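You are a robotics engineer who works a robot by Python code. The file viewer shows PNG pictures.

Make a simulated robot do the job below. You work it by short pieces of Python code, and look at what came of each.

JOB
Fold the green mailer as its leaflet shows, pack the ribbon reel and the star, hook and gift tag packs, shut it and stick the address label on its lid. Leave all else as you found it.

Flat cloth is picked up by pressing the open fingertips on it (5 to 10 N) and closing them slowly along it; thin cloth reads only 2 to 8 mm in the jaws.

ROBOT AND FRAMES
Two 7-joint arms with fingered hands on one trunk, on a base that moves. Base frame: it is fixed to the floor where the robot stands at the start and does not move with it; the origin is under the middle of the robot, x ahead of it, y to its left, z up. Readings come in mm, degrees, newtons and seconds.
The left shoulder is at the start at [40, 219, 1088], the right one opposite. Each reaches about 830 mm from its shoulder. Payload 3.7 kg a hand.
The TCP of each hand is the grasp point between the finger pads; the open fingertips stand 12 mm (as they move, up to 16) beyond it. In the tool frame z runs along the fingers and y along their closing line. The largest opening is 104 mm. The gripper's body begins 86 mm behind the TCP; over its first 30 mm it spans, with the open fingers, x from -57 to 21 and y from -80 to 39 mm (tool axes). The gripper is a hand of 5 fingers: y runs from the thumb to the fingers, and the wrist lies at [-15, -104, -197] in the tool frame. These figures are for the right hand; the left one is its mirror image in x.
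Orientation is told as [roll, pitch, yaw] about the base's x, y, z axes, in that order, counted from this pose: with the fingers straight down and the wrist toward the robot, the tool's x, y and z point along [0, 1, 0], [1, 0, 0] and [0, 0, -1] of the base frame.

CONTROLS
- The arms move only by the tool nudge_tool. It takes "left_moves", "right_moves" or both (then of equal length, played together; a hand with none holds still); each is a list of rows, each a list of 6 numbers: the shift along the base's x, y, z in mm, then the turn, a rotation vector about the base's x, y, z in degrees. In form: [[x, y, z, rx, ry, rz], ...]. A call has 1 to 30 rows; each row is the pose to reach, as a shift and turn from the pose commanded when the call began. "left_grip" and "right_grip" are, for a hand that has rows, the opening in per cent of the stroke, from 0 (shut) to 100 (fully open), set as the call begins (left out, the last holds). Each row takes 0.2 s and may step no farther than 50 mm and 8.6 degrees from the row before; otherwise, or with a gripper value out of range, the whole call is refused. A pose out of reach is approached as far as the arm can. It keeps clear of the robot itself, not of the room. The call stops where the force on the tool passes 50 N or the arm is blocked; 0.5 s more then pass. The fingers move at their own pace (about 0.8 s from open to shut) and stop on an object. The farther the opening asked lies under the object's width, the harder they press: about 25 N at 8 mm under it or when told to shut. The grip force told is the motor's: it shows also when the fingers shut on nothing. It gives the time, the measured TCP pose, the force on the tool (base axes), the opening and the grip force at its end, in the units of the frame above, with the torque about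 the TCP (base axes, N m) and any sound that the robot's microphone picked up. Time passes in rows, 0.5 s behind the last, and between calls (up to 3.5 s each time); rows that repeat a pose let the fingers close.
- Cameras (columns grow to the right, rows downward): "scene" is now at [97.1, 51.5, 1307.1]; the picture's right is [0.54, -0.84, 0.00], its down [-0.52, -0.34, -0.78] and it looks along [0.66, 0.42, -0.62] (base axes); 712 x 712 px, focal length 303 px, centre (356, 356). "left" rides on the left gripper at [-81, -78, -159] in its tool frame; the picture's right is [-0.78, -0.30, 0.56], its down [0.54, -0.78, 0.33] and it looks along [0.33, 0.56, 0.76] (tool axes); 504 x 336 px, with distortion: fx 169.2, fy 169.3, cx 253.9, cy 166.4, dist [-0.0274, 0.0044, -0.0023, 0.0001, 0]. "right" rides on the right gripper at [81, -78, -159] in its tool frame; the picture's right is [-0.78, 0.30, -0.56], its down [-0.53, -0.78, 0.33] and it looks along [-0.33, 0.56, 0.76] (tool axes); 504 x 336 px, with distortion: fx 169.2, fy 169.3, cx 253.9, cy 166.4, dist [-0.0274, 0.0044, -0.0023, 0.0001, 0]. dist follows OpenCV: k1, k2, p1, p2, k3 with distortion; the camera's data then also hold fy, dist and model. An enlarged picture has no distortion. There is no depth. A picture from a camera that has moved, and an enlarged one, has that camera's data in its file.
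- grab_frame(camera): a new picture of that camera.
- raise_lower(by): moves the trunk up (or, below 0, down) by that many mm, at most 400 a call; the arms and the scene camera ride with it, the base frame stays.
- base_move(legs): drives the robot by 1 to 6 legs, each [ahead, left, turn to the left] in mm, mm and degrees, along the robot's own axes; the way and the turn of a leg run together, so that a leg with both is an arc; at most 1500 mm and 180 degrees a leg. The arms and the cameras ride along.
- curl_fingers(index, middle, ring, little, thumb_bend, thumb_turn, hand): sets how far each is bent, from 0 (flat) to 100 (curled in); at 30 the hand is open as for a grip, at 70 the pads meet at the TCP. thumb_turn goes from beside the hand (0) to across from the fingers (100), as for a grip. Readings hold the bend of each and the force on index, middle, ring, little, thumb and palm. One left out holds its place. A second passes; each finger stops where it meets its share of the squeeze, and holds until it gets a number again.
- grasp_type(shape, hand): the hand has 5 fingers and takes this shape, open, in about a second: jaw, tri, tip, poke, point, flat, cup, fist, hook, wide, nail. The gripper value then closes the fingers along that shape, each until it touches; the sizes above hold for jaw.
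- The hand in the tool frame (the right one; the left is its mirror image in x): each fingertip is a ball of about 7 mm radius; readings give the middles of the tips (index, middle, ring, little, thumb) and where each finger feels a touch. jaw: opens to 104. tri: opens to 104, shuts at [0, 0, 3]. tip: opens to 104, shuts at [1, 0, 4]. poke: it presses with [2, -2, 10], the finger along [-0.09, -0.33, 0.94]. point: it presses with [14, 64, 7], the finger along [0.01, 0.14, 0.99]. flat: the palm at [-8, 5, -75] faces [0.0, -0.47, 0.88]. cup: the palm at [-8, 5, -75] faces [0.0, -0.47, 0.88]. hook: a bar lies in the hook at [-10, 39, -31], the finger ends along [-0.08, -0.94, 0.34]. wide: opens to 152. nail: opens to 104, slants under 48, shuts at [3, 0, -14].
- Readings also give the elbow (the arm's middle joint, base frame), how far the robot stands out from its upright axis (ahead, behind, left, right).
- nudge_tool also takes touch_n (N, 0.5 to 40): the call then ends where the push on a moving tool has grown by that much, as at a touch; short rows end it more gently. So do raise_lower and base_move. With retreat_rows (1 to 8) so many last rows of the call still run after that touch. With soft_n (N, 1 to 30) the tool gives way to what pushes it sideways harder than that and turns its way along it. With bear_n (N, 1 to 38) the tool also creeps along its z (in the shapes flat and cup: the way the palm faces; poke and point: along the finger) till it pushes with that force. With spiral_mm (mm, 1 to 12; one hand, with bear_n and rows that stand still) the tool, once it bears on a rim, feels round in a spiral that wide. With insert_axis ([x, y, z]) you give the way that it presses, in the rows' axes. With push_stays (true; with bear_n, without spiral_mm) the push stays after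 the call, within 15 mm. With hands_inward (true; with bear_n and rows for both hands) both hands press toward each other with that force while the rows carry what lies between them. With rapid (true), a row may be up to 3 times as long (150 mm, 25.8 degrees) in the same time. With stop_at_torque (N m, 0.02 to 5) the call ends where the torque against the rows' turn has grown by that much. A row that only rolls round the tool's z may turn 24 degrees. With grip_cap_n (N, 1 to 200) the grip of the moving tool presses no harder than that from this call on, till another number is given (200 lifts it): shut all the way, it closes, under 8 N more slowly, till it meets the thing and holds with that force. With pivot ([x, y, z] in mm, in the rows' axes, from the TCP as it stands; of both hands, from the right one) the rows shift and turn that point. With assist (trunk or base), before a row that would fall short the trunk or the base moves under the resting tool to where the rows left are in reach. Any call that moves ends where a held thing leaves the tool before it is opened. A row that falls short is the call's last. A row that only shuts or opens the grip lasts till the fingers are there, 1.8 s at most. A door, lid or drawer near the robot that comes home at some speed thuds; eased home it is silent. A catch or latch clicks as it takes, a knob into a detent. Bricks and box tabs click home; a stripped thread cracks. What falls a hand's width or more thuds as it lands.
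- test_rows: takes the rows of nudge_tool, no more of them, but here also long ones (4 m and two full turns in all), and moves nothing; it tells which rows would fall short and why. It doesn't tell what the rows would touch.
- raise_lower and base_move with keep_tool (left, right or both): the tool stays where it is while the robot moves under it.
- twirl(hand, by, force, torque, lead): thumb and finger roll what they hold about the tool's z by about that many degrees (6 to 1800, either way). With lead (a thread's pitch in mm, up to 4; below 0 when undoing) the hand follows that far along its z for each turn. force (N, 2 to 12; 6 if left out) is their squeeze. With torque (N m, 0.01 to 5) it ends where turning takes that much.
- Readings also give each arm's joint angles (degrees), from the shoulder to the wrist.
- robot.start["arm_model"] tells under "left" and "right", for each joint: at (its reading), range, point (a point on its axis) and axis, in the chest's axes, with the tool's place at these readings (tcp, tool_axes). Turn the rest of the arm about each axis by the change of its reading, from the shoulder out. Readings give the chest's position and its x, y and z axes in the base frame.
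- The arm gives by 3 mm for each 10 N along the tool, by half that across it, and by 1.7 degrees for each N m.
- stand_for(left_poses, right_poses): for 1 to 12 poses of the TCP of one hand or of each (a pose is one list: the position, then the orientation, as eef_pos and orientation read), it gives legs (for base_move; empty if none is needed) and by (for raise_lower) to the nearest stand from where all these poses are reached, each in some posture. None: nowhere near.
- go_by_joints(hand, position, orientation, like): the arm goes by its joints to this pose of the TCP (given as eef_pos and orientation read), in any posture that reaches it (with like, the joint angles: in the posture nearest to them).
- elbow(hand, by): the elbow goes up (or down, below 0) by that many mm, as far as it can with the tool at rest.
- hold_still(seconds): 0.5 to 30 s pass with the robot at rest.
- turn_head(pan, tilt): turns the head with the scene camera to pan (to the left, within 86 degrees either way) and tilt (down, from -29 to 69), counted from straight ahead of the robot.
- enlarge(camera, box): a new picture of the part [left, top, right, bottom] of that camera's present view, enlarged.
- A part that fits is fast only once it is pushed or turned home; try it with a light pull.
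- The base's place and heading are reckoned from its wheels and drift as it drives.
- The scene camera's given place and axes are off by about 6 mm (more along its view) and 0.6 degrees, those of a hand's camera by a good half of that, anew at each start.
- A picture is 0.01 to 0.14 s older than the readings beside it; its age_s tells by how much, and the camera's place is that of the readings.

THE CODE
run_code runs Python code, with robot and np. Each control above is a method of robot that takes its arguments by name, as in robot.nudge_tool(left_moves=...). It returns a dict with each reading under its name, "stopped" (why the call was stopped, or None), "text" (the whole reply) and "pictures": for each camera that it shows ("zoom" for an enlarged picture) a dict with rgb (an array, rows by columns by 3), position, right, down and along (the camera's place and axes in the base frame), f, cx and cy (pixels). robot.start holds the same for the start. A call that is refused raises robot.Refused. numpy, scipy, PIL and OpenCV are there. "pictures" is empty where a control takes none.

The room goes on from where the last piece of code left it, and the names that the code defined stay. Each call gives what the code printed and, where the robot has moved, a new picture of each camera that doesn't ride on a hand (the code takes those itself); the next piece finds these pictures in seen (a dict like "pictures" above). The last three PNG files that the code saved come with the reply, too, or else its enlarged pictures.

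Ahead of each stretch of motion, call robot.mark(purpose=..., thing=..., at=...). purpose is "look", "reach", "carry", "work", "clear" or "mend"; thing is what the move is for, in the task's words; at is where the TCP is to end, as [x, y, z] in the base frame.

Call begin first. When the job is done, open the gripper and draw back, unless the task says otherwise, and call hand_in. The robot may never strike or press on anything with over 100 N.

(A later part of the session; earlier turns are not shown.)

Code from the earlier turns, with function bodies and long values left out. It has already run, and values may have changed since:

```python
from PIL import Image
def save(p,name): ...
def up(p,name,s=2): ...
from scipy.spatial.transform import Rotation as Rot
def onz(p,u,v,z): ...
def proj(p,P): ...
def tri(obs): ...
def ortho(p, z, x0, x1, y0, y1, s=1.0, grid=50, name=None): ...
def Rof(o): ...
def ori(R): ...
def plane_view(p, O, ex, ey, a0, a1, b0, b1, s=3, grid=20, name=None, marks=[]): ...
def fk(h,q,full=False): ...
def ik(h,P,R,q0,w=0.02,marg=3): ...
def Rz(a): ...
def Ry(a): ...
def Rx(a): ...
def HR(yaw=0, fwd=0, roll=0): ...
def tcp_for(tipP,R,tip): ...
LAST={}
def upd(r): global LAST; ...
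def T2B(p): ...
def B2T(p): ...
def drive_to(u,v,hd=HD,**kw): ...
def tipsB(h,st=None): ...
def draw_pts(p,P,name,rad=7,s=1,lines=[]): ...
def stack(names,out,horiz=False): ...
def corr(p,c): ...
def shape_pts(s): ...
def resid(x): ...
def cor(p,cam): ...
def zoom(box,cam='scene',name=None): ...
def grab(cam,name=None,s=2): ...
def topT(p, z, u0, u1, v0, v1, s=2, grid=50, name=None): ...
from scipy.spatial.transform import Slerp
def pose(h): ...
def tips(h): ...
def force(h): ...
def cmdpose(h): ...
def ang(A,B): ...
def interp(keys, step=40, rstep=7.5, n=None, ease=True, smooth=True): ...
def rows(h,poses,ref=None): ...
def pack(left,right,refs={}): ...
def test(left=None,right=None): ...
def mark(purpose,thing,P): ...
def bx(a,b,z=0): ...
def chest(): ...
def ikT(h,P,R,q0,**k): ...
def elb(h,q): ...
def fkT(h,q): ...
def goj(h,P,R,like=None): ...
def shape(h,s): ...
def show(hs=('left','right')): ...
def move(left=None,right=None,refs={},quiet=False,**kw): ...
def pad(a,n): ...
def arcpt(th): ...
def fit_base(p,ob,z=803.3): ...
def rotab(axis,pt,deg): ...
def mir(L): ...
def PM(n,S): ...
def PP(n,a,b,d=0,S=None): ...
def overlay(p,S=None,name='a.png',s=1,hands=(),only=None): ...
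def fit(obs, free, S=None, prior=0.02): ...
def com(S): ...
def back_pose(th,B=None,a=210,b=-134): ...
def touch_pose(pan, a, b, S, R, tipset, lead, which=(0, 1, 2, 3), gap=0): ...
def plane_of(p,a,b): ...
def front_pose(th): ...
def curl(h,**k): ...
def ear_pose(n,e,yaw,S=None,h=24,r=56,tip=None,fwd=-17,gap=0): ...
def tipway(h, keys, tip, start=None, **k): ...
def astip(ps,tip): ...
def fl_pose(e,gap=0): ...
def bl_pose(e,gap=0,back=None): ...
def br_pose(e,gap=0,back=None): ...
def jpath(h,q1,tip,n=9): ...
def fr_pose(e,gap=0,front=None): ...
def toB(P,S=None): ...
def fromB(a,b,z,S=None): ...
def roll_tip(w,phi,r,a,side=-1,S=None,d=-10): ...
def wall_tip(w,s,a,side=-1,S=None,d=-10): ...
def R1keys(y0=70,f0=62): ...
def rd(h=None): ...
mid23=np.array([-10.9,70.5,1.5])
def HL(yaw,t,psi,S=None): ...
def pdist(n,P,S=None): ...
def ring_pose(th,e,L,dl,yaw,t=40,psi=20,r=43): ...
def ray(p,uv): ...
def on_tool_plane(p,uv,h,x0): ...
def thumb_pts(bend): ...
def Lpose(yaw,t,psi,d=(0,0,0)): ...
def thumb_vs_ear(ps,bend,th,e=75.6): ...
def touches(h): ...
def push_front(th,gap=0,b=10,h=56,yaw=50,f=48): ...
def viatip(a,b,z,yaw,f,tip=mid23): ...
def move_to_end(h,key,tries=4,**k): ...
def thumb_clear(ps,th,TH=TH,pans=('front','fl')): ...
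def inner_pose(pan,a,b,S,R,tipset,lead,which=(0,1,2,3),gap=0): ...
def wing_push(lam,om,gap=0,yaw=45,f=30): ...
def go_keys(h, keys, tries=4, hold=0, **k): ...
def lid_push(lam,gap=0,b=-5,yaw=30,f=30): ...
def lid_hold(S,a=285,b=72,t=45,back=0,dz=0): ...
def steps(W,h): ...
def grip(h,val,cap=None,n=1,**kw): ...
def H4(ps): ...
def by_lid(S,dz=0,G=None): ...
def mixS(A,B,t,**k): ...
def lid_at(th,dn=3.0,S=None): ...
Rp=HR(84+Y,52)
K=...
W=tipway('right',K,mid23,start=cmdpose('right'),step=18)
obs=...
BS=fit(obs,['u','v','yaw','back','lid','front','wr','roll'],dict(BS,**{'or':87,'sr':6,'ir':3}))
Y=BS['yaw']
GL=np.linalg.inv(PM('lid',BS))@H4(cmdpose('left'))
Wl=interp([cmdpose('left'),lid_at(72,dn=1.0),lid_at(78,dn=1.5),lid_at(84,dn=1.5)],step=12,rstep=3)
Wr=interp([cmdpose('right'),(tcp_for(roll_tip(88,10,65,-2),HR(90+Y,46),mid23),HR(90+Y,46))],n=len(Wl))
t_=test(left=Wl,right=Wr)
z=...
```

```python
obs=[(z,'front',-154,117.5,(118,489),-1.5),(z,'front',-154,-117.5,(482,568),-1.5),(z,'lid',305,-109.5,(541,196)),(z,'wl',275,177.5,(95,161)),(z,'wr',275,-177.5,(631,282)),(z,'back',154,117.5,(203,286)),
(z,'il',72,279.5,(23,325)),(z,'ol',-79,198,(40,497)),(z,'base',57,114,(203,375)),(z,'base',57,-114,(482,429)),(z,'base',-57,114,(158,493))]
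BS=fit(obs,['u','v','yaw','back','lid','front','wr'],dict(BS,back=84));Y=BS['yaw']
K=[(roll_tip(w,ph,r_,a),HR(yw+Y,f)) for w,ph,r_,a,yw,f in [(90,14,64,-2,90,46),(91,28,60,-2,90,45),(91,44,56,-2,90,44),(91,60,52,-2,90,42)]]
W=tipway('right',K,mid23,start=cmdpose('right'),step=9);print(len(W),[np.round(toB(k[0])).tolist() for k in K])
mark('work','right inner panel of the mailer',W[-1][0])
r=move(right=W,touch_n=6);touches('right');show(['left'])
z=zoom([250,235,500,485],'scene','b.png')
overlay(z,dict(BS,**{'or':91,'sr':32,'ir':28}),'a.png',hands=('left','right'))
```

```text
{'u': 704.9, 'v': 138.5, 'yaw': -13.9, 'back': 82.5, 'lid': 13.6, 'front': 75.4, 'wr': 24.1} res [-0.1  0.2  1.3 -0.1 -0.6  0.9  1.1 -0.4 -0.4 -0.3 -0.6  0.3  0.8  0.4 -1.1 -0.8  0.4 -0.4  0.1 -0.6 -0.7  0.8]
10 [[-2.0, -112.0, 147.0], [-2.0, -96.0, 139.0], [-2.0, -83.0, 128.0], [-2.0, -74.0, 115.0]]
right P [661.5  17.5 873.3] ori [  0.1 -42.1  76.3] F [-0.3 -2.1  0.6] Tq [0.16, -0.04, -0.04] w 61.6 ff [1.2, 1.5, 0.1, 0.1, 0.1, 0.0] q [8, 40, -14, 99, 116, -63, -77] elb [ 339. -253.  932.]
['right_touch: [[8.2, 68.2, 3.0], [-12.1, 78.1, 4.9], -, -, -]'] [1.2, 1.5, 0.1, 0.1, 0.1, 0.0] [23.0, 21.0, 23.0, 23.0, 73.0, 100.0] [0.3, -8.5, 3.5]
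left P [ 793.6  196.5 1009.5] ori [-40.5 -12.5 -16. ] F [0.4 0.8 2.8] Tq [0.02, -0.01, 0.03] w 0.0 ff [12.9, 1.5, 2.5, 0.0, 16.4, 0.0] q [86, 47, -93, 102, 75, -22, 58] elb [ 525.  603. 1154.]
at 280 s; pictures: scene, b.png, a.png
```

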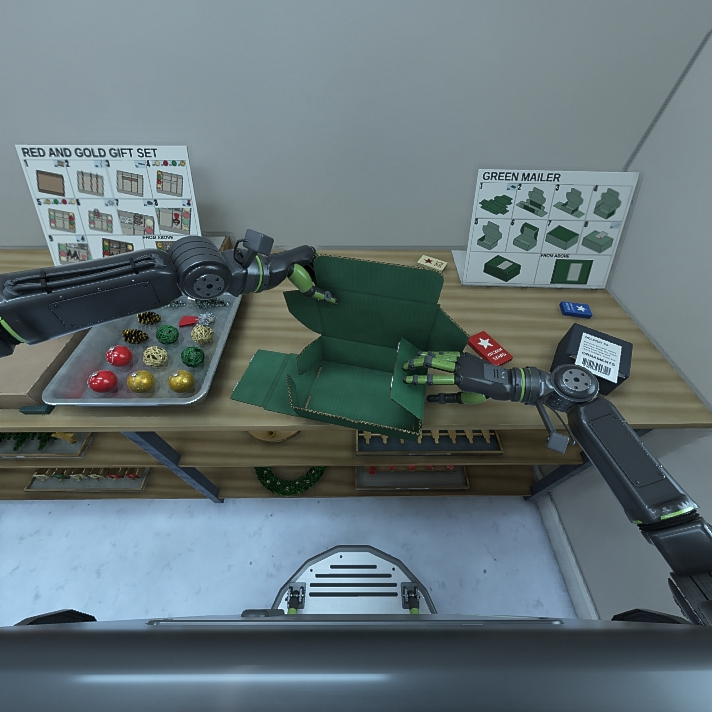

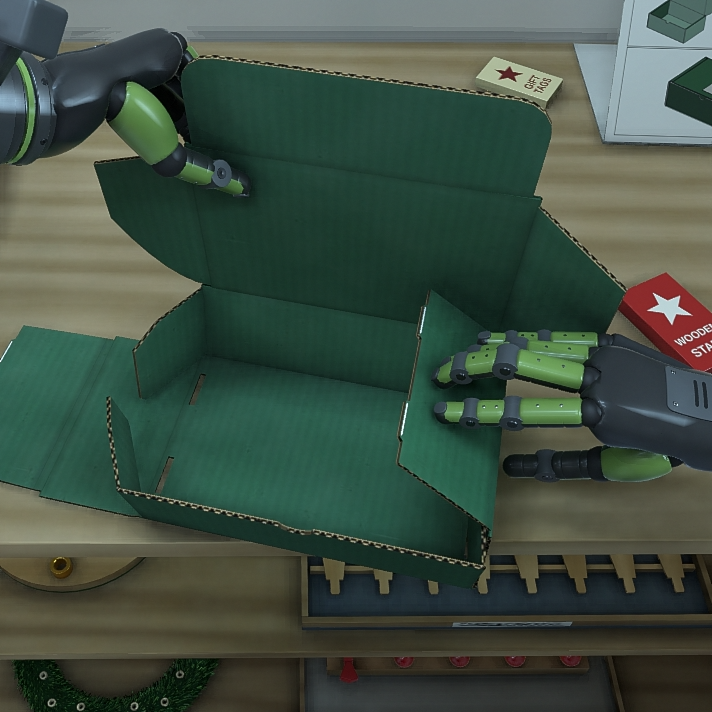

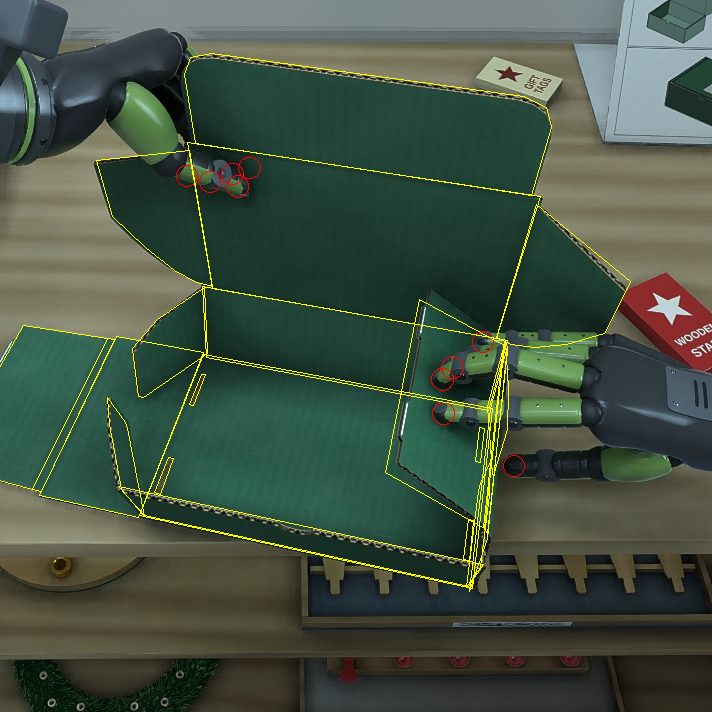

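```python
thR=np.array([0.3,-8.5,3.5])
def straddle(zt,f,a=-13,gap=0,side=-1,S=None):
    S=S or BS;R=HR(-side*90+S['yaw'],f);return tcp_for(fromB(a,side*(130.5+gap),zt,S),R,thR),R
ks=[straddle(58,36,gap=1),straddle(56,27),straddle(47,21),straddle(40,17)]
for P,R in ks:
    t=toB(P+R@mid23);d=t[1:]-[-115.5,80];r_=np.sqrt(d@d-8.5**2);print(np.round(t),'r',round(r_),'phi',round(90-np.degrees(np.arctan2(d[1],d[0])-np.arctan2(8.5,r_))))
print(np.round(toB(tips('right')[4])))
W=interp([cmdpose('right')]+ks,step=7,rstep=2.6);print(len(W))
t_=test(right=W)
if 'every row' in t_['text']:
    mark('work','right inner panel of the mailer',W[-1][0])
    r=move(right=W,touch_n=7);touches('right');show(['left'])
    z=zoom([290,305,470,485],'scene','b.png')
    overlay(z,dict(BS,**{'or':90.5,'sr':58,'ir':58}),'a.png',hands=('left','right'))
```

```text
[ -2. -69. 106.] r 53 phi 70
[ -2. -61.  94.] r 56 phi 85
[ -2. -57.  77.] r 57 phi 101
[ -2. -56.  65.] r 61 phi 112
[ -13. -132.   62.]
13
TEST: every row is in reach
right fingertips at the last pose, as now bent (base frame): [[495.0, 461.0, 870.0], [514.0, 475.0, 872.0], [528.0, 475.0, 872.0], [550.0, 470.0, 888.0], [529.0, 398.0, 844.0]]
NOTE: ["stopped in row 12 (right hand): the force on the tool changed by as much as was asked; the commanded pose now lies on the row's line, as far along as the tool got"]
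right P [665.5  22.7 863.4] ori [ -0.3 -21.8  75.6] F [ 2.6 -0.3  5.5] Tq [0.34, -0.04, -0.13] w 60.5 ff [0.1, 5.0, 0.1, 0.1, 0.1, 0.0] q [19, 46, -26, 107, 95, -61, -54] elb [ 376. -276.  965.]
['right_touch: [-, [-7.6, 69.1, 8.1], -, -, -]'] [0.1, 5.0, 0.1, 0.1, 0.1, 0.0] [23.0, 22.0, 23.0, 27.0, 73.0, 100.0] [0.3, -8.5, 3.5]
left P [ 794.5  195.5 1010.3] ori [-40.5 -12.2 -16.1] F [ 0.4 -1.5  1.6] Tq [-0.02, 0.04, 0.0] w 0.0 ff [12.4, 1.0, 2.0, 0.0, 15.3, 0.0] q [86, 47, -93, 102, 76, -23, 57] elb [ 525.  597. 1156.]
at 283 s; pictures: scene, b.png, a.png
```

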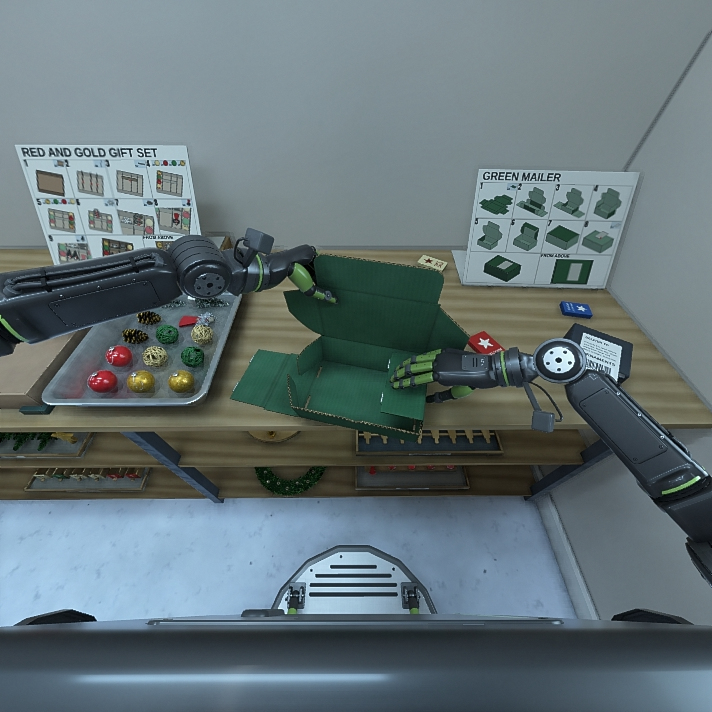

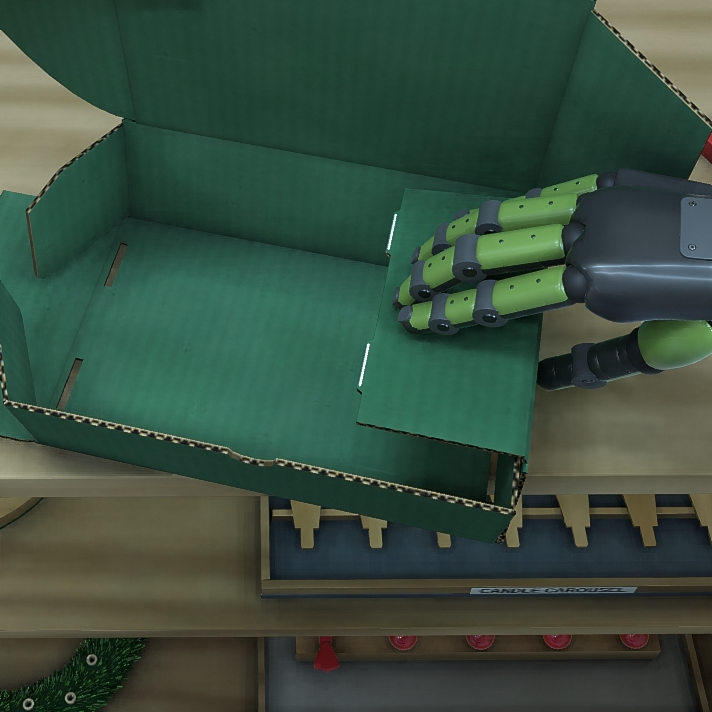

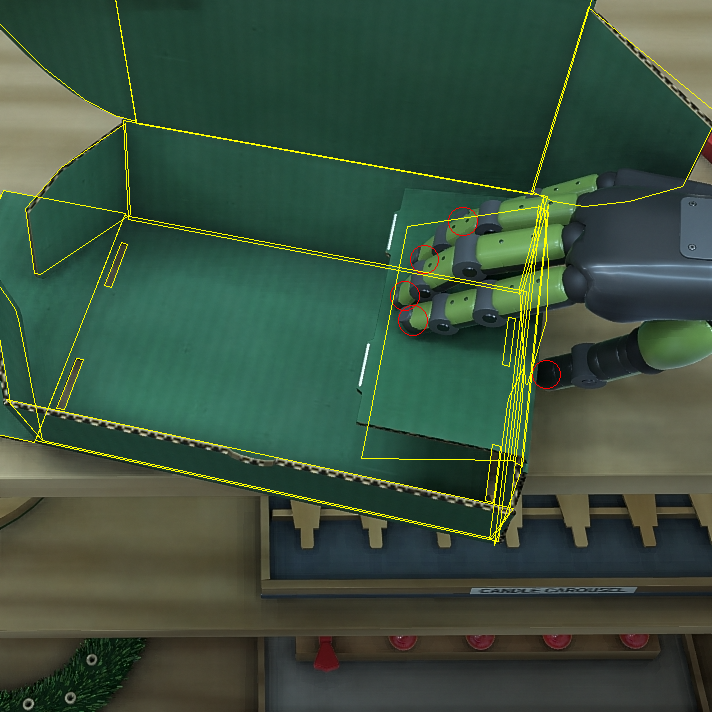

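```python
def bright(p,name,g=0.65,s=1):
    im=np.clip((p['rgb'].astype(float)/255)**g*290,0,255).astype(np.uint8);I=Image.fromarray(im)
    if s!=1: I=I.resize((int(I.width*s),int(I.height*s)),Image.LANCZOS)
    I.save(name)
z3=zoom([390,385,450,445],'scene');bright(z3,'a.png')
g=grab('right');c=proj(g,T2B(PP('base',-70,-115,60)));print(c)
g2=zoom([max(0,c[0]-75),max(0,c[1]-50),c[0]+75,c[1]+50],'right');bright(g2,'b.png')
gl=grab('left');c=proj(gl,T2B(PP('base',-20,-115,60)));print(c)
gl2=zoom([max(0,c[0]-60),max(0,c[1]-40),c[0]+60,c[1]+40],'left');bright(gl2,'c.png')
S=fit([(z,'ir',72,-279.5,(404,189)),(z,'ir',-72,-279.5,(357,423)),(z,'ir',-75,-205,(515,453),-1.5),(z,'front',-154,-117.5,(514,511),-1.5)],['or','sr','ir','front'],dict(BS,**{'or':90.5,'sr':45,'ir':45}),prior=0.1)
```

```text
[211.5 164.8]
[382.1 264.5]
{'or': 90.3, 'sr': 33.7, 'ir': 59.2, 'front': 75.8} res [-1.6 -0.3 -3.3  0.3  3.6  4.4 -0.4 -0.1]
at 283 s; pictures: a.png, b.png, c.png
```

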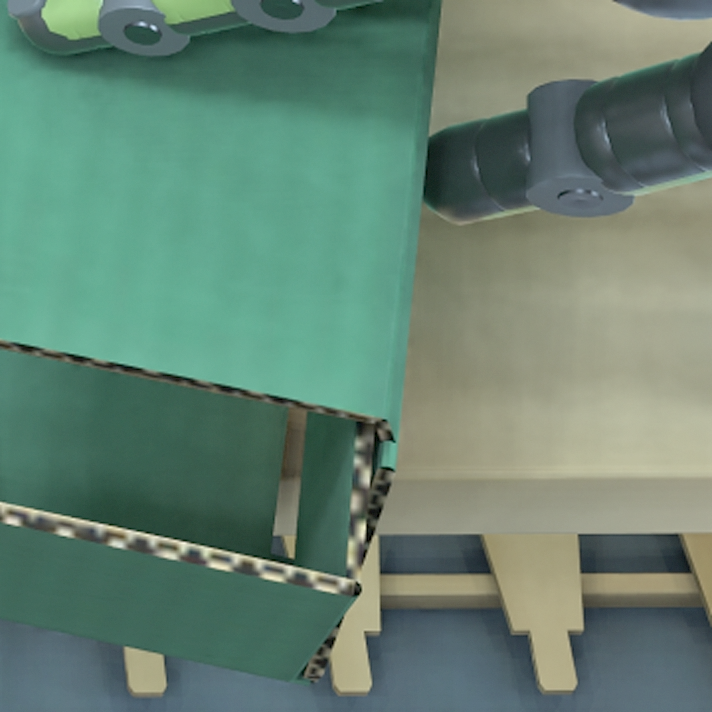

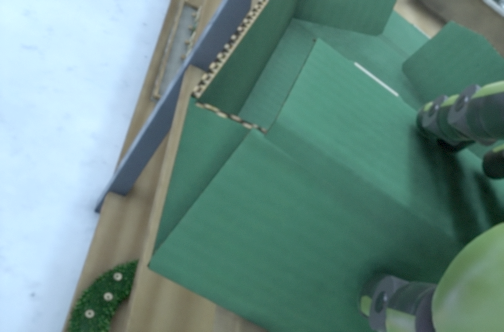

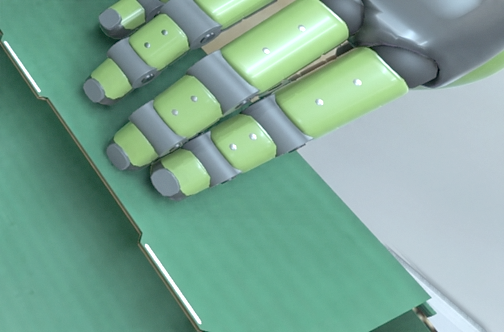

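```python
P1,R1=cmdpose('right');print(np.round(toB(P1+R1@thR)),np.round(toB(P1+R1@mid23)))
kr=straddle(55,25.5)
print(np.round(toB(kr[0]+kr[1]@mid23)))
Wr=interp([cmdpose('right'),kr],n=3,ease=False)
Wl=interp([cmdpose('left'),lid_at(80,dn=0),lid_at(76,dn=-1.5)],n=4,ease=False)
mark('clear','lid of the mailer',Wl[-1][0])
r=move(left=Wl,right=Wr);touches('right')
if not r['stopped']:
    P0,R0=cmdpose('left')
    ringW=np.array([28,82.5,-16.2])
    Rh=HL(-6,33,8);Ph=tcp_for(fromB(60,146,112),Rh,ringW)
    Rm=Slerp([0,1],Rot.from_matrix([R0,Rh]))
    kl=[(P0,R0),(P0-R0[:,2]*60,R0),(P0-R0[:,2]*95+Rz(Y)@[-25,15,0],Rm(0.15).as_matrix()),(fromB(5,170,235),Rm(0.5).as_matrix()),(fromB(-18,150,160),Rm(0.85).as_matrix()),(Ph,Rh)]
    Wl=[(P0,R0)]*2+interp(kl,step=36)
    TJ=np.array([[-6,38,3],[11,38,4],[28,38,0],[43,38,-15],[0,-38,2.]]);Sx=dict(BS,back=76,lid=9)
    for P,R in Wl[2:]: print([round(min(pdist(n,P+R@t,Sx)[0] for n in ('wl','lid','tuck','bl'))) for t in TJ],np.round(toB(P)))
    t_=test(left=Wl)
```

```text
[ -11. -128.   52.] [  1. -56.  83.]
[ -2. -60.  91.]
NOTE: ['stopped in row 2 (right hand): the held thing left the tool; the commanded pose is now the measured one']
left P [ 794.3  195.3 1010.4] ori [-40.5 -12.1 -16.1] F [-0.5  0.5  1.3] Tq [0.02, 0.05, 0.03] w 0.0 ff [12.4, 1.1, 1.9, 0.0, 15.5, 0.0] q [86, 47, -93, 102, 76, -23, 57] elb [ 525.  597. 1156.]
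right P [665.6  22.  862.8] ori [ -0.2 -21.9  75.5] F [0.3 0.8 1.4] Tq [0.16, -0.07, -0.02] w 65.2 ff [0.1, 2.4, 0.0, 0.1, 0.0, 0.1] q [19, 46, -26, 107, 95, -61, -54] elb [ 376. -278.  964.]
['right_touch: [-, [-15.0, 70.3, 5.5], -, -, -]'] [0.1, 2.4, 0.0, 0.1, 0.0, 0.1] [20.0, 23.0, 23.0, 26.0, 72.0, 100.0] [0.3, -8.5, 3.5]
at 284 s; pictures: scene
```

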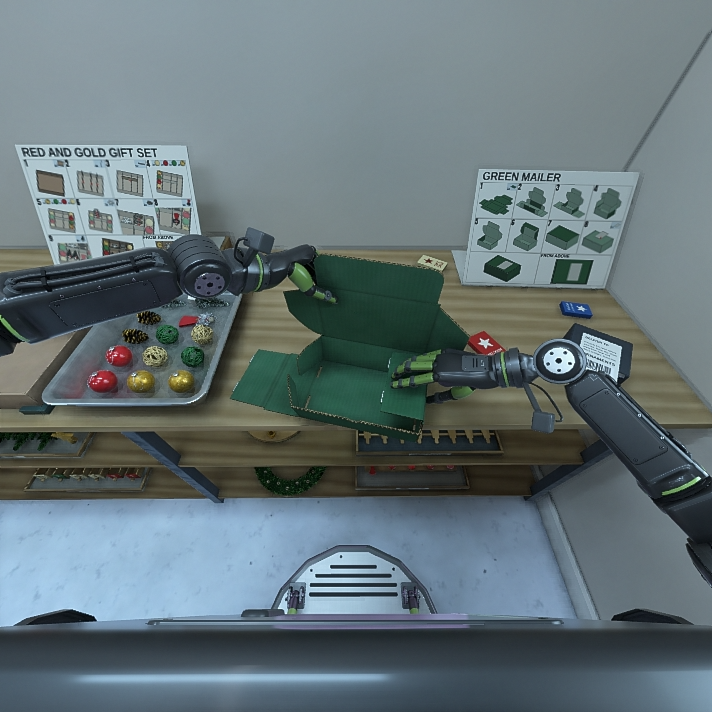

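```python
z=zoom([290,305,470,485],'scene','b.png')
overlay(z,dict(BS,**{'or':90.3,'sr':34,'ir':59}),'a.png',hands=('left','right'))
print(LAST['right_fingertips'],[np.round(toB(t)) for t in tips('right')])
```

```text
[[8.1, 72.5, -2.6], [-16.0, 72.6, 0.6], [-28.4, 68.7, -3.1], [-46.3, 59.4, -20.9], [0.3, -8.5, 3.5]] [array([-18., -56.,  89.]), array([  7., -55.,  86.]), array([ 19., -60.,  88.]), array([ 37., -76., 101.]), array([ -11., -129.,   53.])]
at 284 s; pictures: b.png, a.png
```

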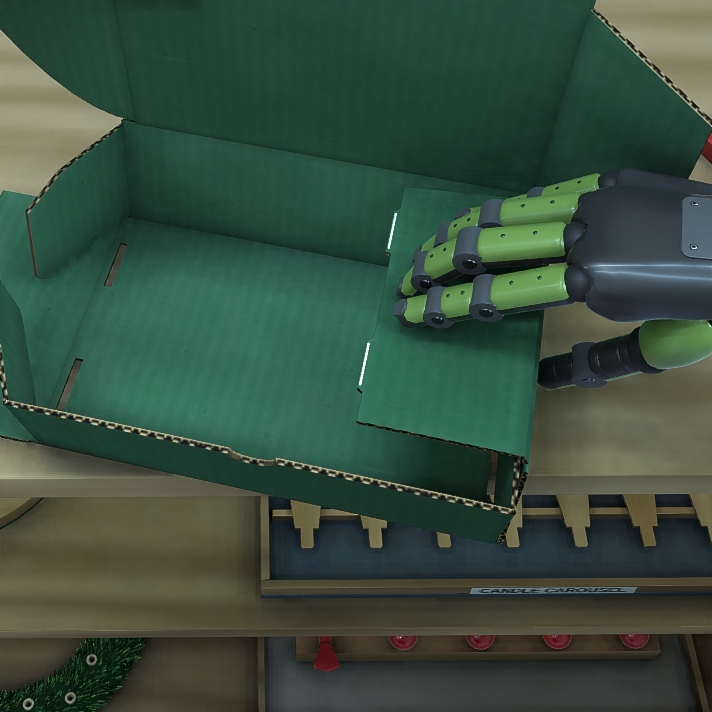

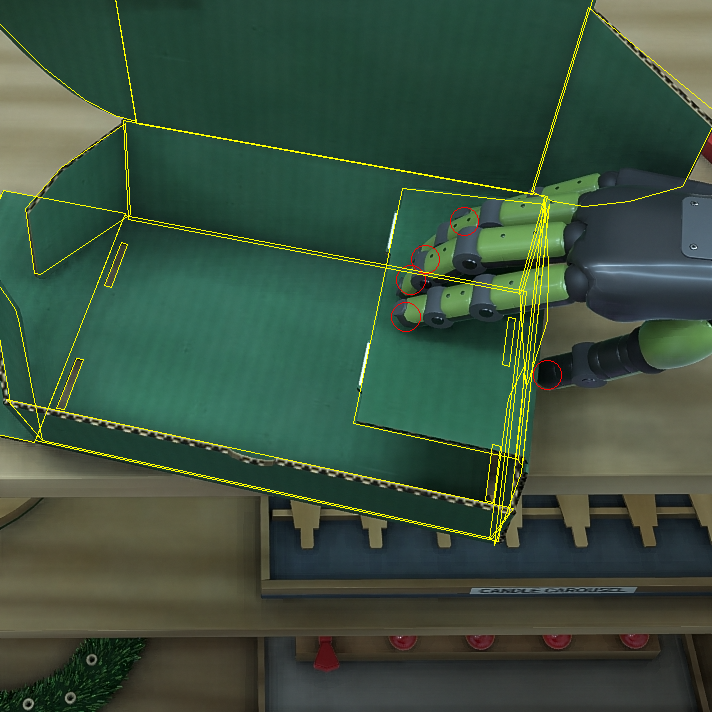

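```python
ks=[straddle(47,20,gap=1),straddle(40,16,gap=1)]
W=interp([cmdpose('right')]+ks,n=6,ease=False)
mark('work','right inner panel of the mailer',W[-1][0])
r=move(right=W,touch_n=9);touches('right');show(['left']);print([np.round(toB(t)) for t in tips('right')])
z=zoom([290,305,470,485],'scene','b.png')
overlay(z,dict(BS,**{'or':90.3,'sr':45,'ir':67}),'a.png',hands=('left','right'))
```

```text
NOTE: ['stopped in row 3 (right hand): the held thing left the tool; the commanded pose is now the measured one']
right P [663.6  21.6 861.6] ori [ -0.1 -21.4  75.7] F [-0.5  0.7  4. ] Tq [0.2, -0.12, 0.03] w 60.0 ff [1.2, 2.7, 0.0, 0.0, 0.1, 0.0] q [19, 46, -26, 107, 94, -61, -54] elb [ 374. -276.  963.]
['right_touch: [[8.5, 64.8, 4.2], [-17.1, 68.3, 4.5], -, -, -]'] [1.2, 2.7, 0.0, 0.0, 0.1, 0.0] [24.0, 23.0, 24.0, 26.0, 72.0, 100.0] [0.3, -8.5, 3.5]
left P [ 794.3  195.3 1010.5] ori [-40.5 -12.1 -16.1] F [0.4 0.3 0.7] Tq [0.03, -0.01, -0.01] w 0.0 ff [12.5, 1.1, 1.9, 0.0, 15.2, 0.0] q [86, 47, -93, 102, 76, -23, 57] elb [ 525.  597. 1156.]
[array([-19., -61.,  84.]), array([  5., -58.,  82.]), array([ 17., -61.,  86.]), array([ 34., -75., 100.]), array([ -12., -130.,   52.])]
at 285 s; pictures: scene, b.png, a.png
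```

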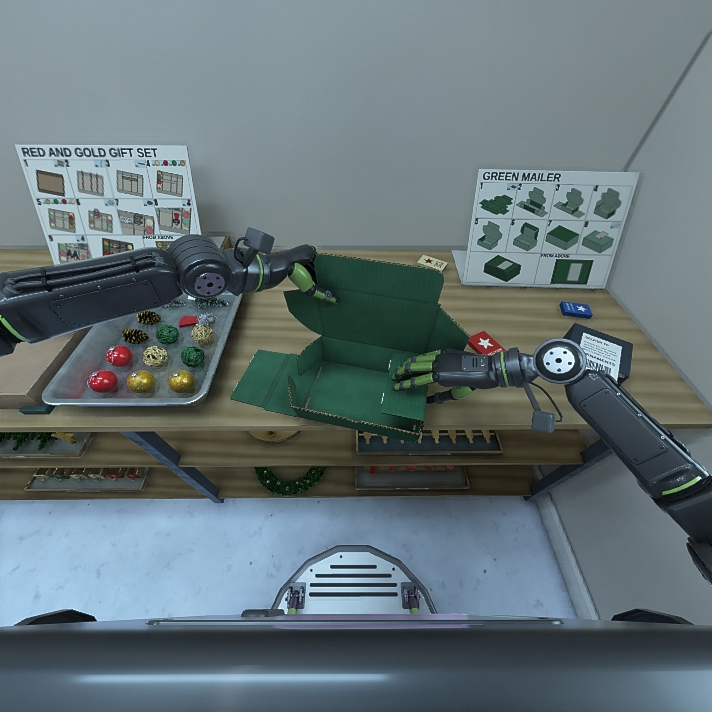

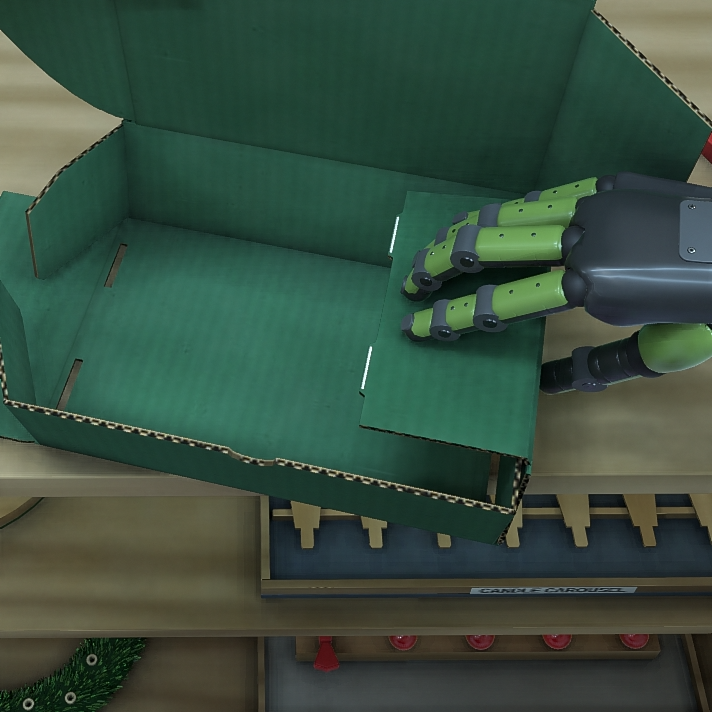

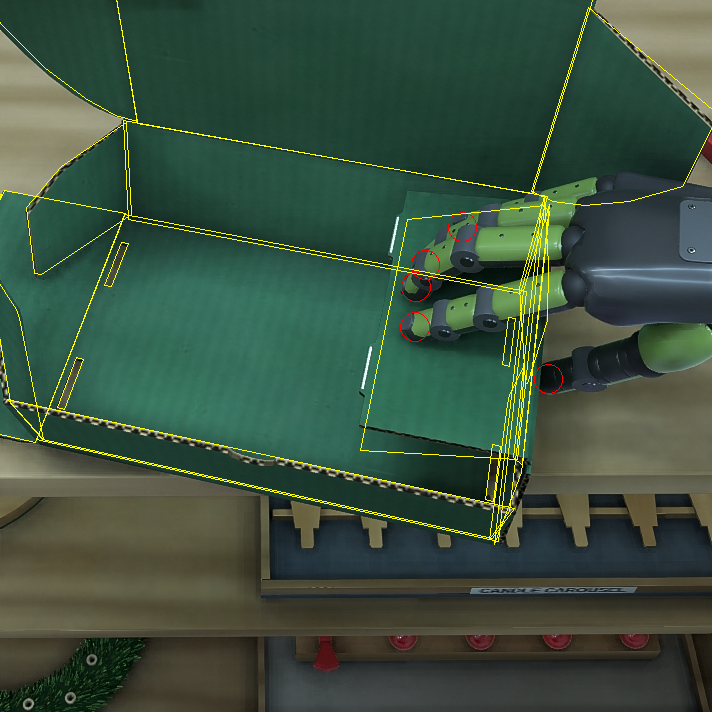

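```python
key=straddle(47.5,19.5,gap=-1.2)
mark('work','right inner panel of the mailer',key[0])
r=go_keys('right',[key],n=2,ease=False);touches('right');show(['left']);print(r['stopped'],[np.round(toB(t)) for t in tips('right')])
z=zoom([290,305,470,485],'scene','b.png')
overlay(z,dict(BS,**{'or':90.3,'sr':40,'ir':64}),'a.png',hands=('left','right'))
```

```text
right P [662.8  21.9 858. ] ori [ -0.2 -19.9  75.9] F [-0.1  0.8  4. ] Tq [0.25, -0.08, -0.02] w 62.6 ff [1.7, 2.8, 0.1, 0.1, 0.0, 0.1] q [20, 46, -27, 107, 93, -61, -52] elb [ 378. -276.  966.]
['right_touch: [[6.7, 67.5, 3.6], [-16.7, 70.2, 3.0], -, -, -]'] [1.7, 2.8, 0.1, 0.1, 0.0, 0.1] [23.0, 22.0, 23.0, 25.0, 72.0, 100.0] [0.3, -8.5, 3.5]
left P [ 794.4  195.2 1010.5] ori [-40.5 -12.1 -16.1] F [ 0.7 -0.4  0.2] Tq [0.03, 0.02, 0.01] w 0.0 ff [12.5, 1.0, 1.9, 0.1, 15.3, 0.0] q [86, 47, -93, 102, 76, -23, 57] elb [ 525.  597. 1156.]
None [array([-19., -59.,  80.]), array([  3., -56.,  80.]), array([ 16., -60.,  81.]), array([ 33., -74.,  95.]), array([ -13., -130.,   49.])]
at 286 s; pictures: scene, b.png, a.png
```

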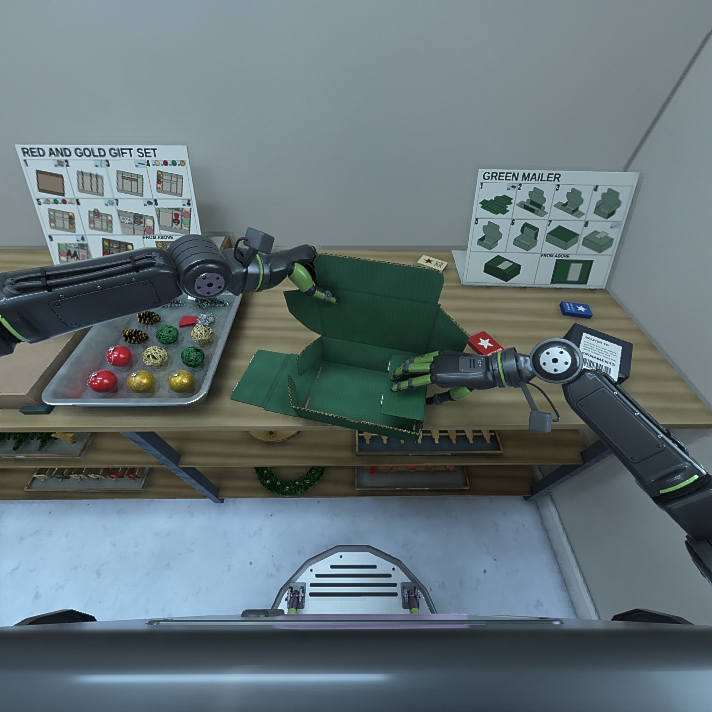

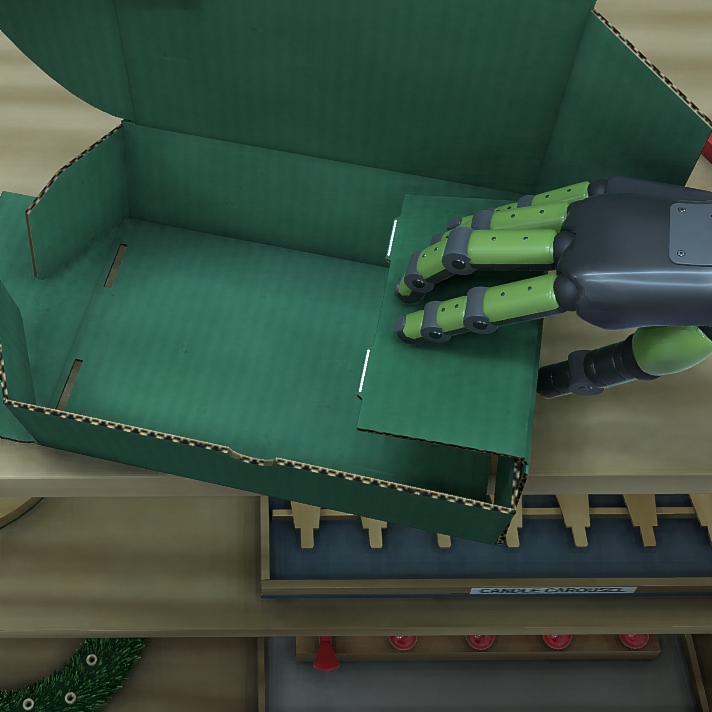

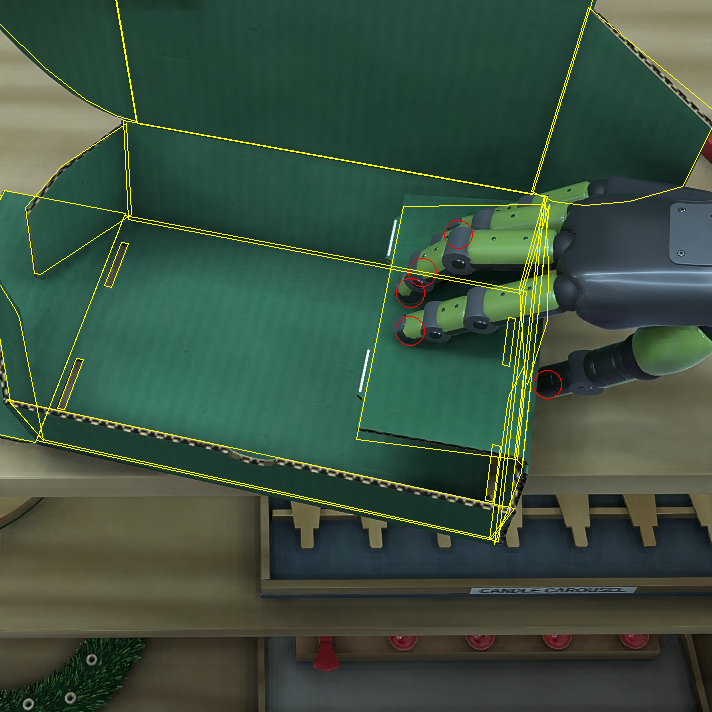

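```python
GL=np.linalg.inv(PM('lid',BS))@H4(cmdpose('left'))
Wl=interp([cmdpose('left'),lid_at(88,dn=0.5,S=BS)],n=5,ease=False)
key=straddle(37,13,gap=-1.2)
Wr=interp([cmdpose('right'),key],n=5,ease=False)
print(np.round(toB(key[0]+key[1]@mid23)))
mark('work','right inner panel of the mailer',key[0])
r=move(left=Wl,right=Wr);touches('right');print(r['stopped'],[np.round(toB(t)) for t in tips('right')])
z=zoom([290,305,470,485],'scene','b.png')
overlay(z,dict(BS,back=88,**{'or':90.3,'sr':50,'ir':68}),'a.png',hands=('left','right'))
```

```text
[ -2. -53.  57.]
left P [ 775.8  200.5 1008.9] ori [-40.1 -17.5 -16.1] F [ 1.7  1.1 -2.1] Tq [0.02, 0.04, 0.04] w 0.0 ff [12.8, 1.1, 1.9, 0.1, 15.0, 0.0] q [80, 50, -89, 109, 59, -21, 67] elb [ 511.  613. 1136.]
right P [665.2  24.9 853.1] ori [ -0.8 -14.9  76.1] F [-0.7 -2.2 15.1] Tq [1.07, -0.48, -0.07] w 67.3 ff [1.8, 10.2, 3.1, 0.0, 0.7, 0.5] q [24, 45, -30, 108, 87, -63, -47] elb [ 392. -274.  973.]
['right_touch: [[12.5, 68.2, 1.9], [-10.2, 74.2, 4.0], [-27.7, 69.0, 0.9], -, [-0.4, -1.8, 5.5]]'] [1.8, 10.2, 3.1, 0.0, 0.7, 0.5] [19.0, 20.0, 23.0, 25.0, 69.0, 100.0] [0.2, -8.8, 3.0]
None [array([-24., -51.,  71.]), array([ -1., -45.,  69.]), array([ 17., -54.,  72.]), array([ 35., -66.,  87.]), array([ -11., -128.,   45.])]
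at 288 s; pictures: scene, b.png, a.png
```

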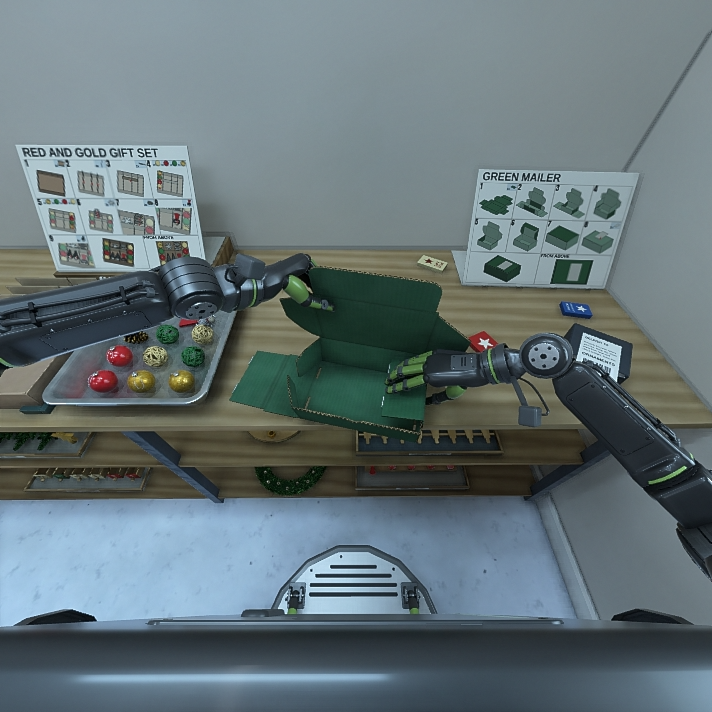

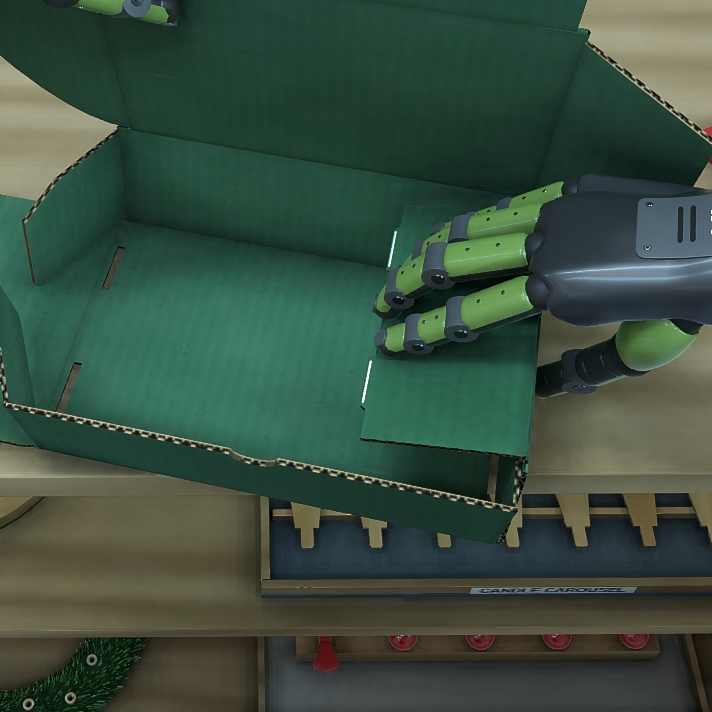

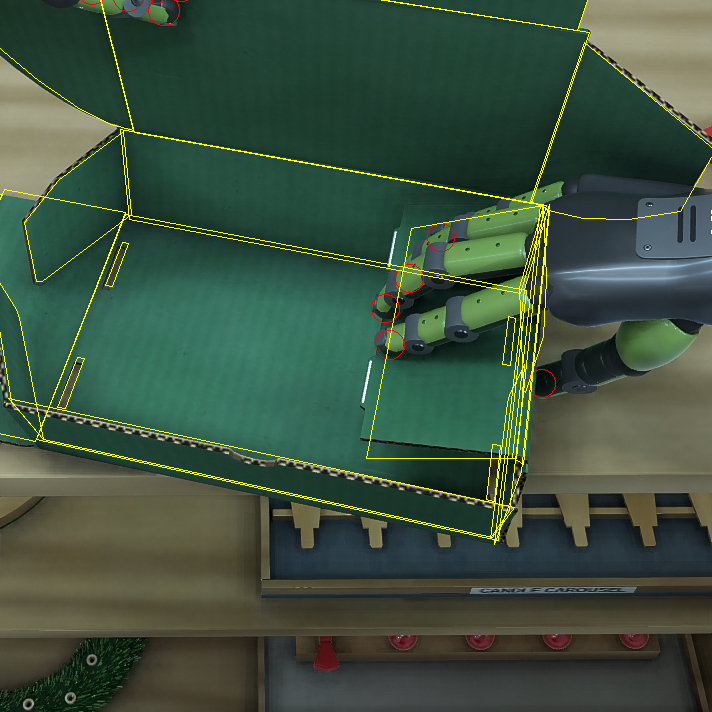

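```python
key=straddle(53,23,gap=-1.2)
mark('mend','right inner panel of the mailer',key[0])
r=go_keys('right',[key],n=4,ease=False);touches('right');print(r['stopped'],[np.round(toB(t)) for t in tips('right')])
Wl=interp([cmdpose('left'),lid_at(82,dn=0),lid_at(77,dn=-0.5)],n=4,ease=False)
mark('clear','lid of the mailer',Wl[-1][0])
r=go_keys('left',[lid_at(82,dn=0),lid_at(77,dn=-0.5)],n=4,ease=False)
P0,R0=cmdpose('left')
ringW=np.array([28,82.5,-16.2])
Rh=HL(-6,33,8);Ph=tcp_for(fromB(60,146,112),Rh,ringW)
Rm=Slerp([0,1],Rot.from_matrix([R0,Rh]))
kl=[(P0,R0),(P0-R0[:,2]*60,R0),(P0-R0[:,2]*95+Rz(Y)@[-25,15,0],Rm(0.15).as_matrix()),(fromB(5,170,235),Rm(0.5).as_matrix()),(fromB(-18,150,160),Rm(0.85).as_matrix()),(Ph,Rh)]
Wl=[(P0,R0)]*2+interp(kl,step=36)
TJ=np.array([[-6,38,3],[11,38,4],[28,38,0],[43,38,-15],[0,-38,2.]]);Sx=dict(BS,back=76,lid=10)
for P,R in Wl[2:]: print([round(min(pdist(n,P+R@t,Sx)[0] for n in ('wl','lid','tuck','bl'))) for t in TJ],np.round(toB(P)))
t_=test(left=Wl)
z=zoom([250,235,500,485],'scene','b.png')
overlay(z,dict(BS,back=77,**{'or':90.3,'sr':35,'ir':60}),'a.png',hands=('left','right'))
```

```text
right P [661.5  19.7 858.7] ori [  0.8 -20.4  76.1] F [-1.5 -1.3  0.9] Tq [0.05, -0.1, -0.01] w 55.8 ff [0.0, 1.8, 0.1, 0.1, 2.0, 0.4] q [20, 46, -26, 107, 95, -62, -53] elb [ 379. -280.  964.]
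['right_touch: [-, [-11.9, 66.1, 7.4], -, -, [0.9, 2.9, 4.9]]'] [0.0, 1.8, 0.1, 0.1, 2.0, 0.4] [24.0, 24.0, 22.0, 23.0, 71.0, 100.0] [0.6, -2.1, 1.8]
None [array([-16., -63.,  81.]), array([ -1., -60.,  78.]), array([ 14., -62.,  84.]), array([ 32., -75.,  98.]), array([ -14., -127.,   53.])]
NOTE: ['stopped in row 3 (right hand): the held thing left the tool; the commanded pose is now the measured one']
left P [ 816.1  190.7 1010.3] ori [-40.5  -6.9 -16. ] F [ 0.1  0.1 -0.8] Tq [0.04, 0.03, 0.03] w 0.0 ff [12.8, 0.9, 1.7, 0.1, 15.4, 0.0] q [90, 42, -95, 94, 91, -27, 48] elb [ 544.  581. 1167.]
[25, 28, 30, 31, 45] [ 96.  82. 214.]
[24, 26, 29, 32, 47] [ 96.  96. 232.]
[18, 27, 40, 47, 55] [ 91. 118. 253.]
[30, 42, 57, 66, 80] [ 76. 143. 273.]
[49, 59, 65, 72, 106] [ 55. 159. 277.]
[70, 65, 60, 65, 127] [ 27. 169. 258.]
[74, 67, 62, 65, 141] [  4. 170. 233.]
[75, 71, 68, 67, 148] [ -7. 163. 206.]
[81, 77, 73, 70, 127] [-15. 154. 174.]
[83, 67, 55, 55, 111] [-22. 144. 144.]
[69, 53, 37, 33, 104] [-26. 136. 124.]
[65, 49, 33, 26, 103] [-27. 133. 117.]
TEST: every row is in reach
left fingertips at the last pose, as now bent (base frame): [[421.0, 628.0, 924.0], [421.0, 638.0, 910.0], [418.0, 649.0, 898.0], [417.0, 668.0, 893.0], [409.0, 630.0, 918.0]]
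at 291 s; pictures: scene, b.png, a.png
```

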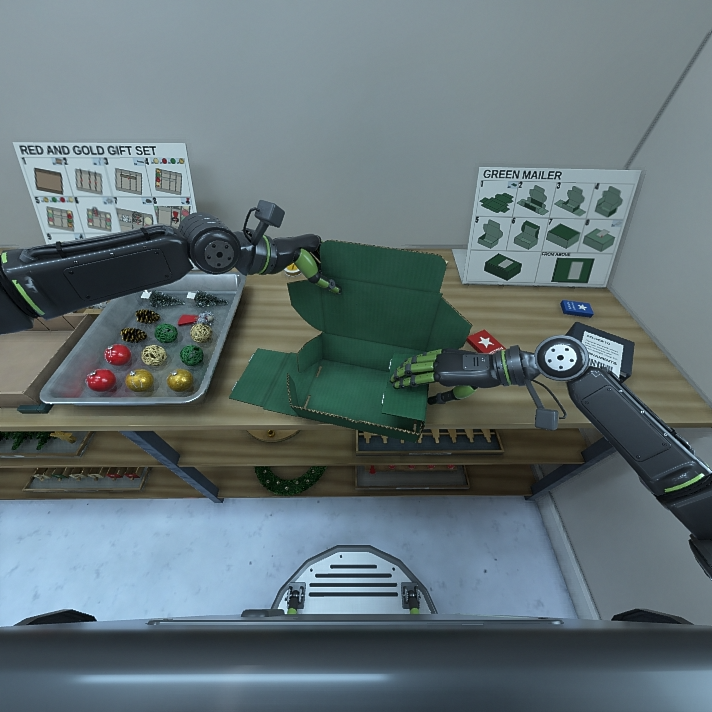

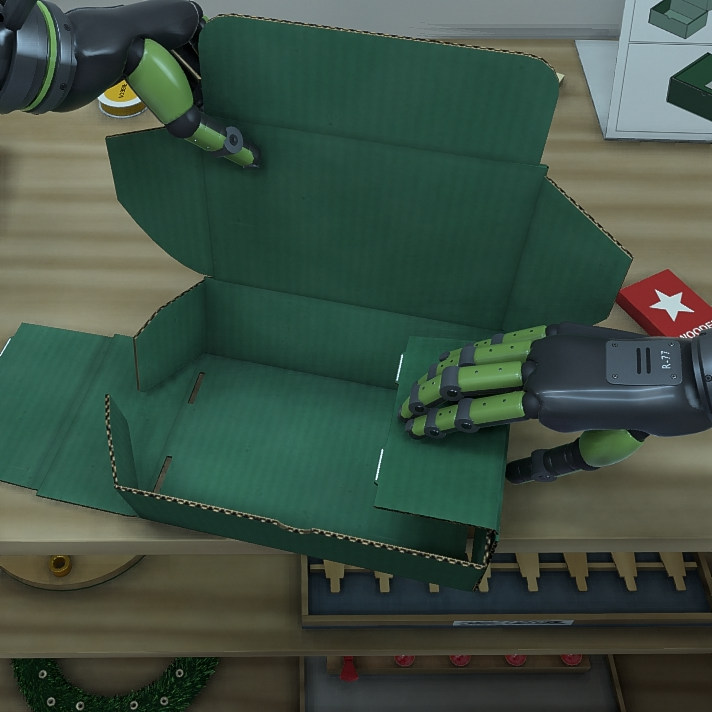

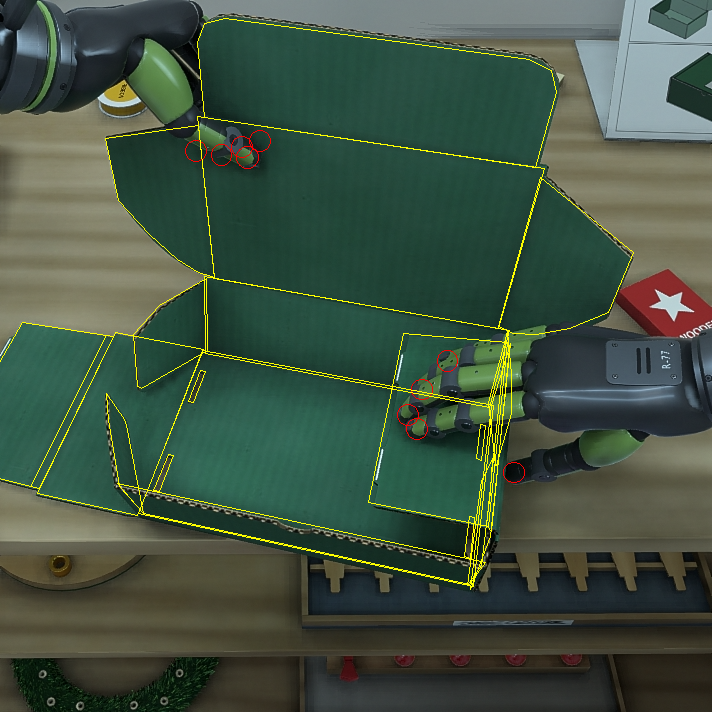

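```python
def run(h,W,tries=5,**kw):
    W=list(W)
    for i in range(tries):
        r=move(**{h:W},quiet=True,**kw)
        if not (r['stopped'] and 'held thing' in r['stopped']): break
        P,R=pose(h);d=[np.linalg.norm(P-w[0])+3*ang(R,w[1]) for w in W];j=int(np.argmin(d))
        while j+1<len(W) and d[j+1]<=d[j]+1e-6: j+=1
        W=W[min(j+1,len(W)-1):]
        if steps(W[:1],h)[0]>48 or steps(W[:1],h)[1]>8: W=interp([cmdpose(h),W[0]],n=2,ease=False)+W[1:]
    show([h]);return r
mark('clear','lid of the mailer',Wl[-1][0])
r=run('left',Wl,left_grip=60)
if not r['stopped']:
    r=shape('left','wide')
touches('right');show(['right'])
z=zoom([230,255,480,505],'scene','b.png')
overlay(z,dict(BS,back=76,lid=10,**{'or':90.3,'sr':35,'ir':60}),'a.png',hands=('left','right'))
```

```text
left P [709.3 273.2 922. ] ori [-56.6  -6.5 -24. ] F [-0.8 -0.2  0.4] Tq [0.02, -0.0, 0.04] w 61.4 ff [0.1, 0.0, 0.0, 0.0, 0.0, 0.0] q [55, 60, -74, 100, 137, -30, -12] elb [ 443.  649. 1073.]
None [16.0, 18.0, 14.0, 9.0, 0.0, 100.0] [[-5.9, 80.8, -13.1], [10.9, 80.1, -11.3], [28.2, 81.9, -15.2], [43.8, 70.9, -30.4], [0.0, -82.8, -14.5]]
['right_touch: [-, [-13.1, 70.0, 6.0], -, -, -]'] [0.0, 1.1, 0.0, 0.1, 0.0, 0.1] [24.0, 22.0, 22.0, 23.0, 69.0, 100.0] [-0.3, -8.6, 3.8]
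right P [661.1  20.9 861.2] ori [  0.8 -20.4  76. ] F [-0.3 -0.9  1.2] Tq [0.08, -0.02, -0.06] w 61.7 ff [0.0, 1.1, 0.0, 0.1, 0.0, 0.1] q [20, 47, -26, 107, 95, -62, -52] elb [ 380. -277.  964.]
at 298 s; pictures: scene, b.png, a.png
```

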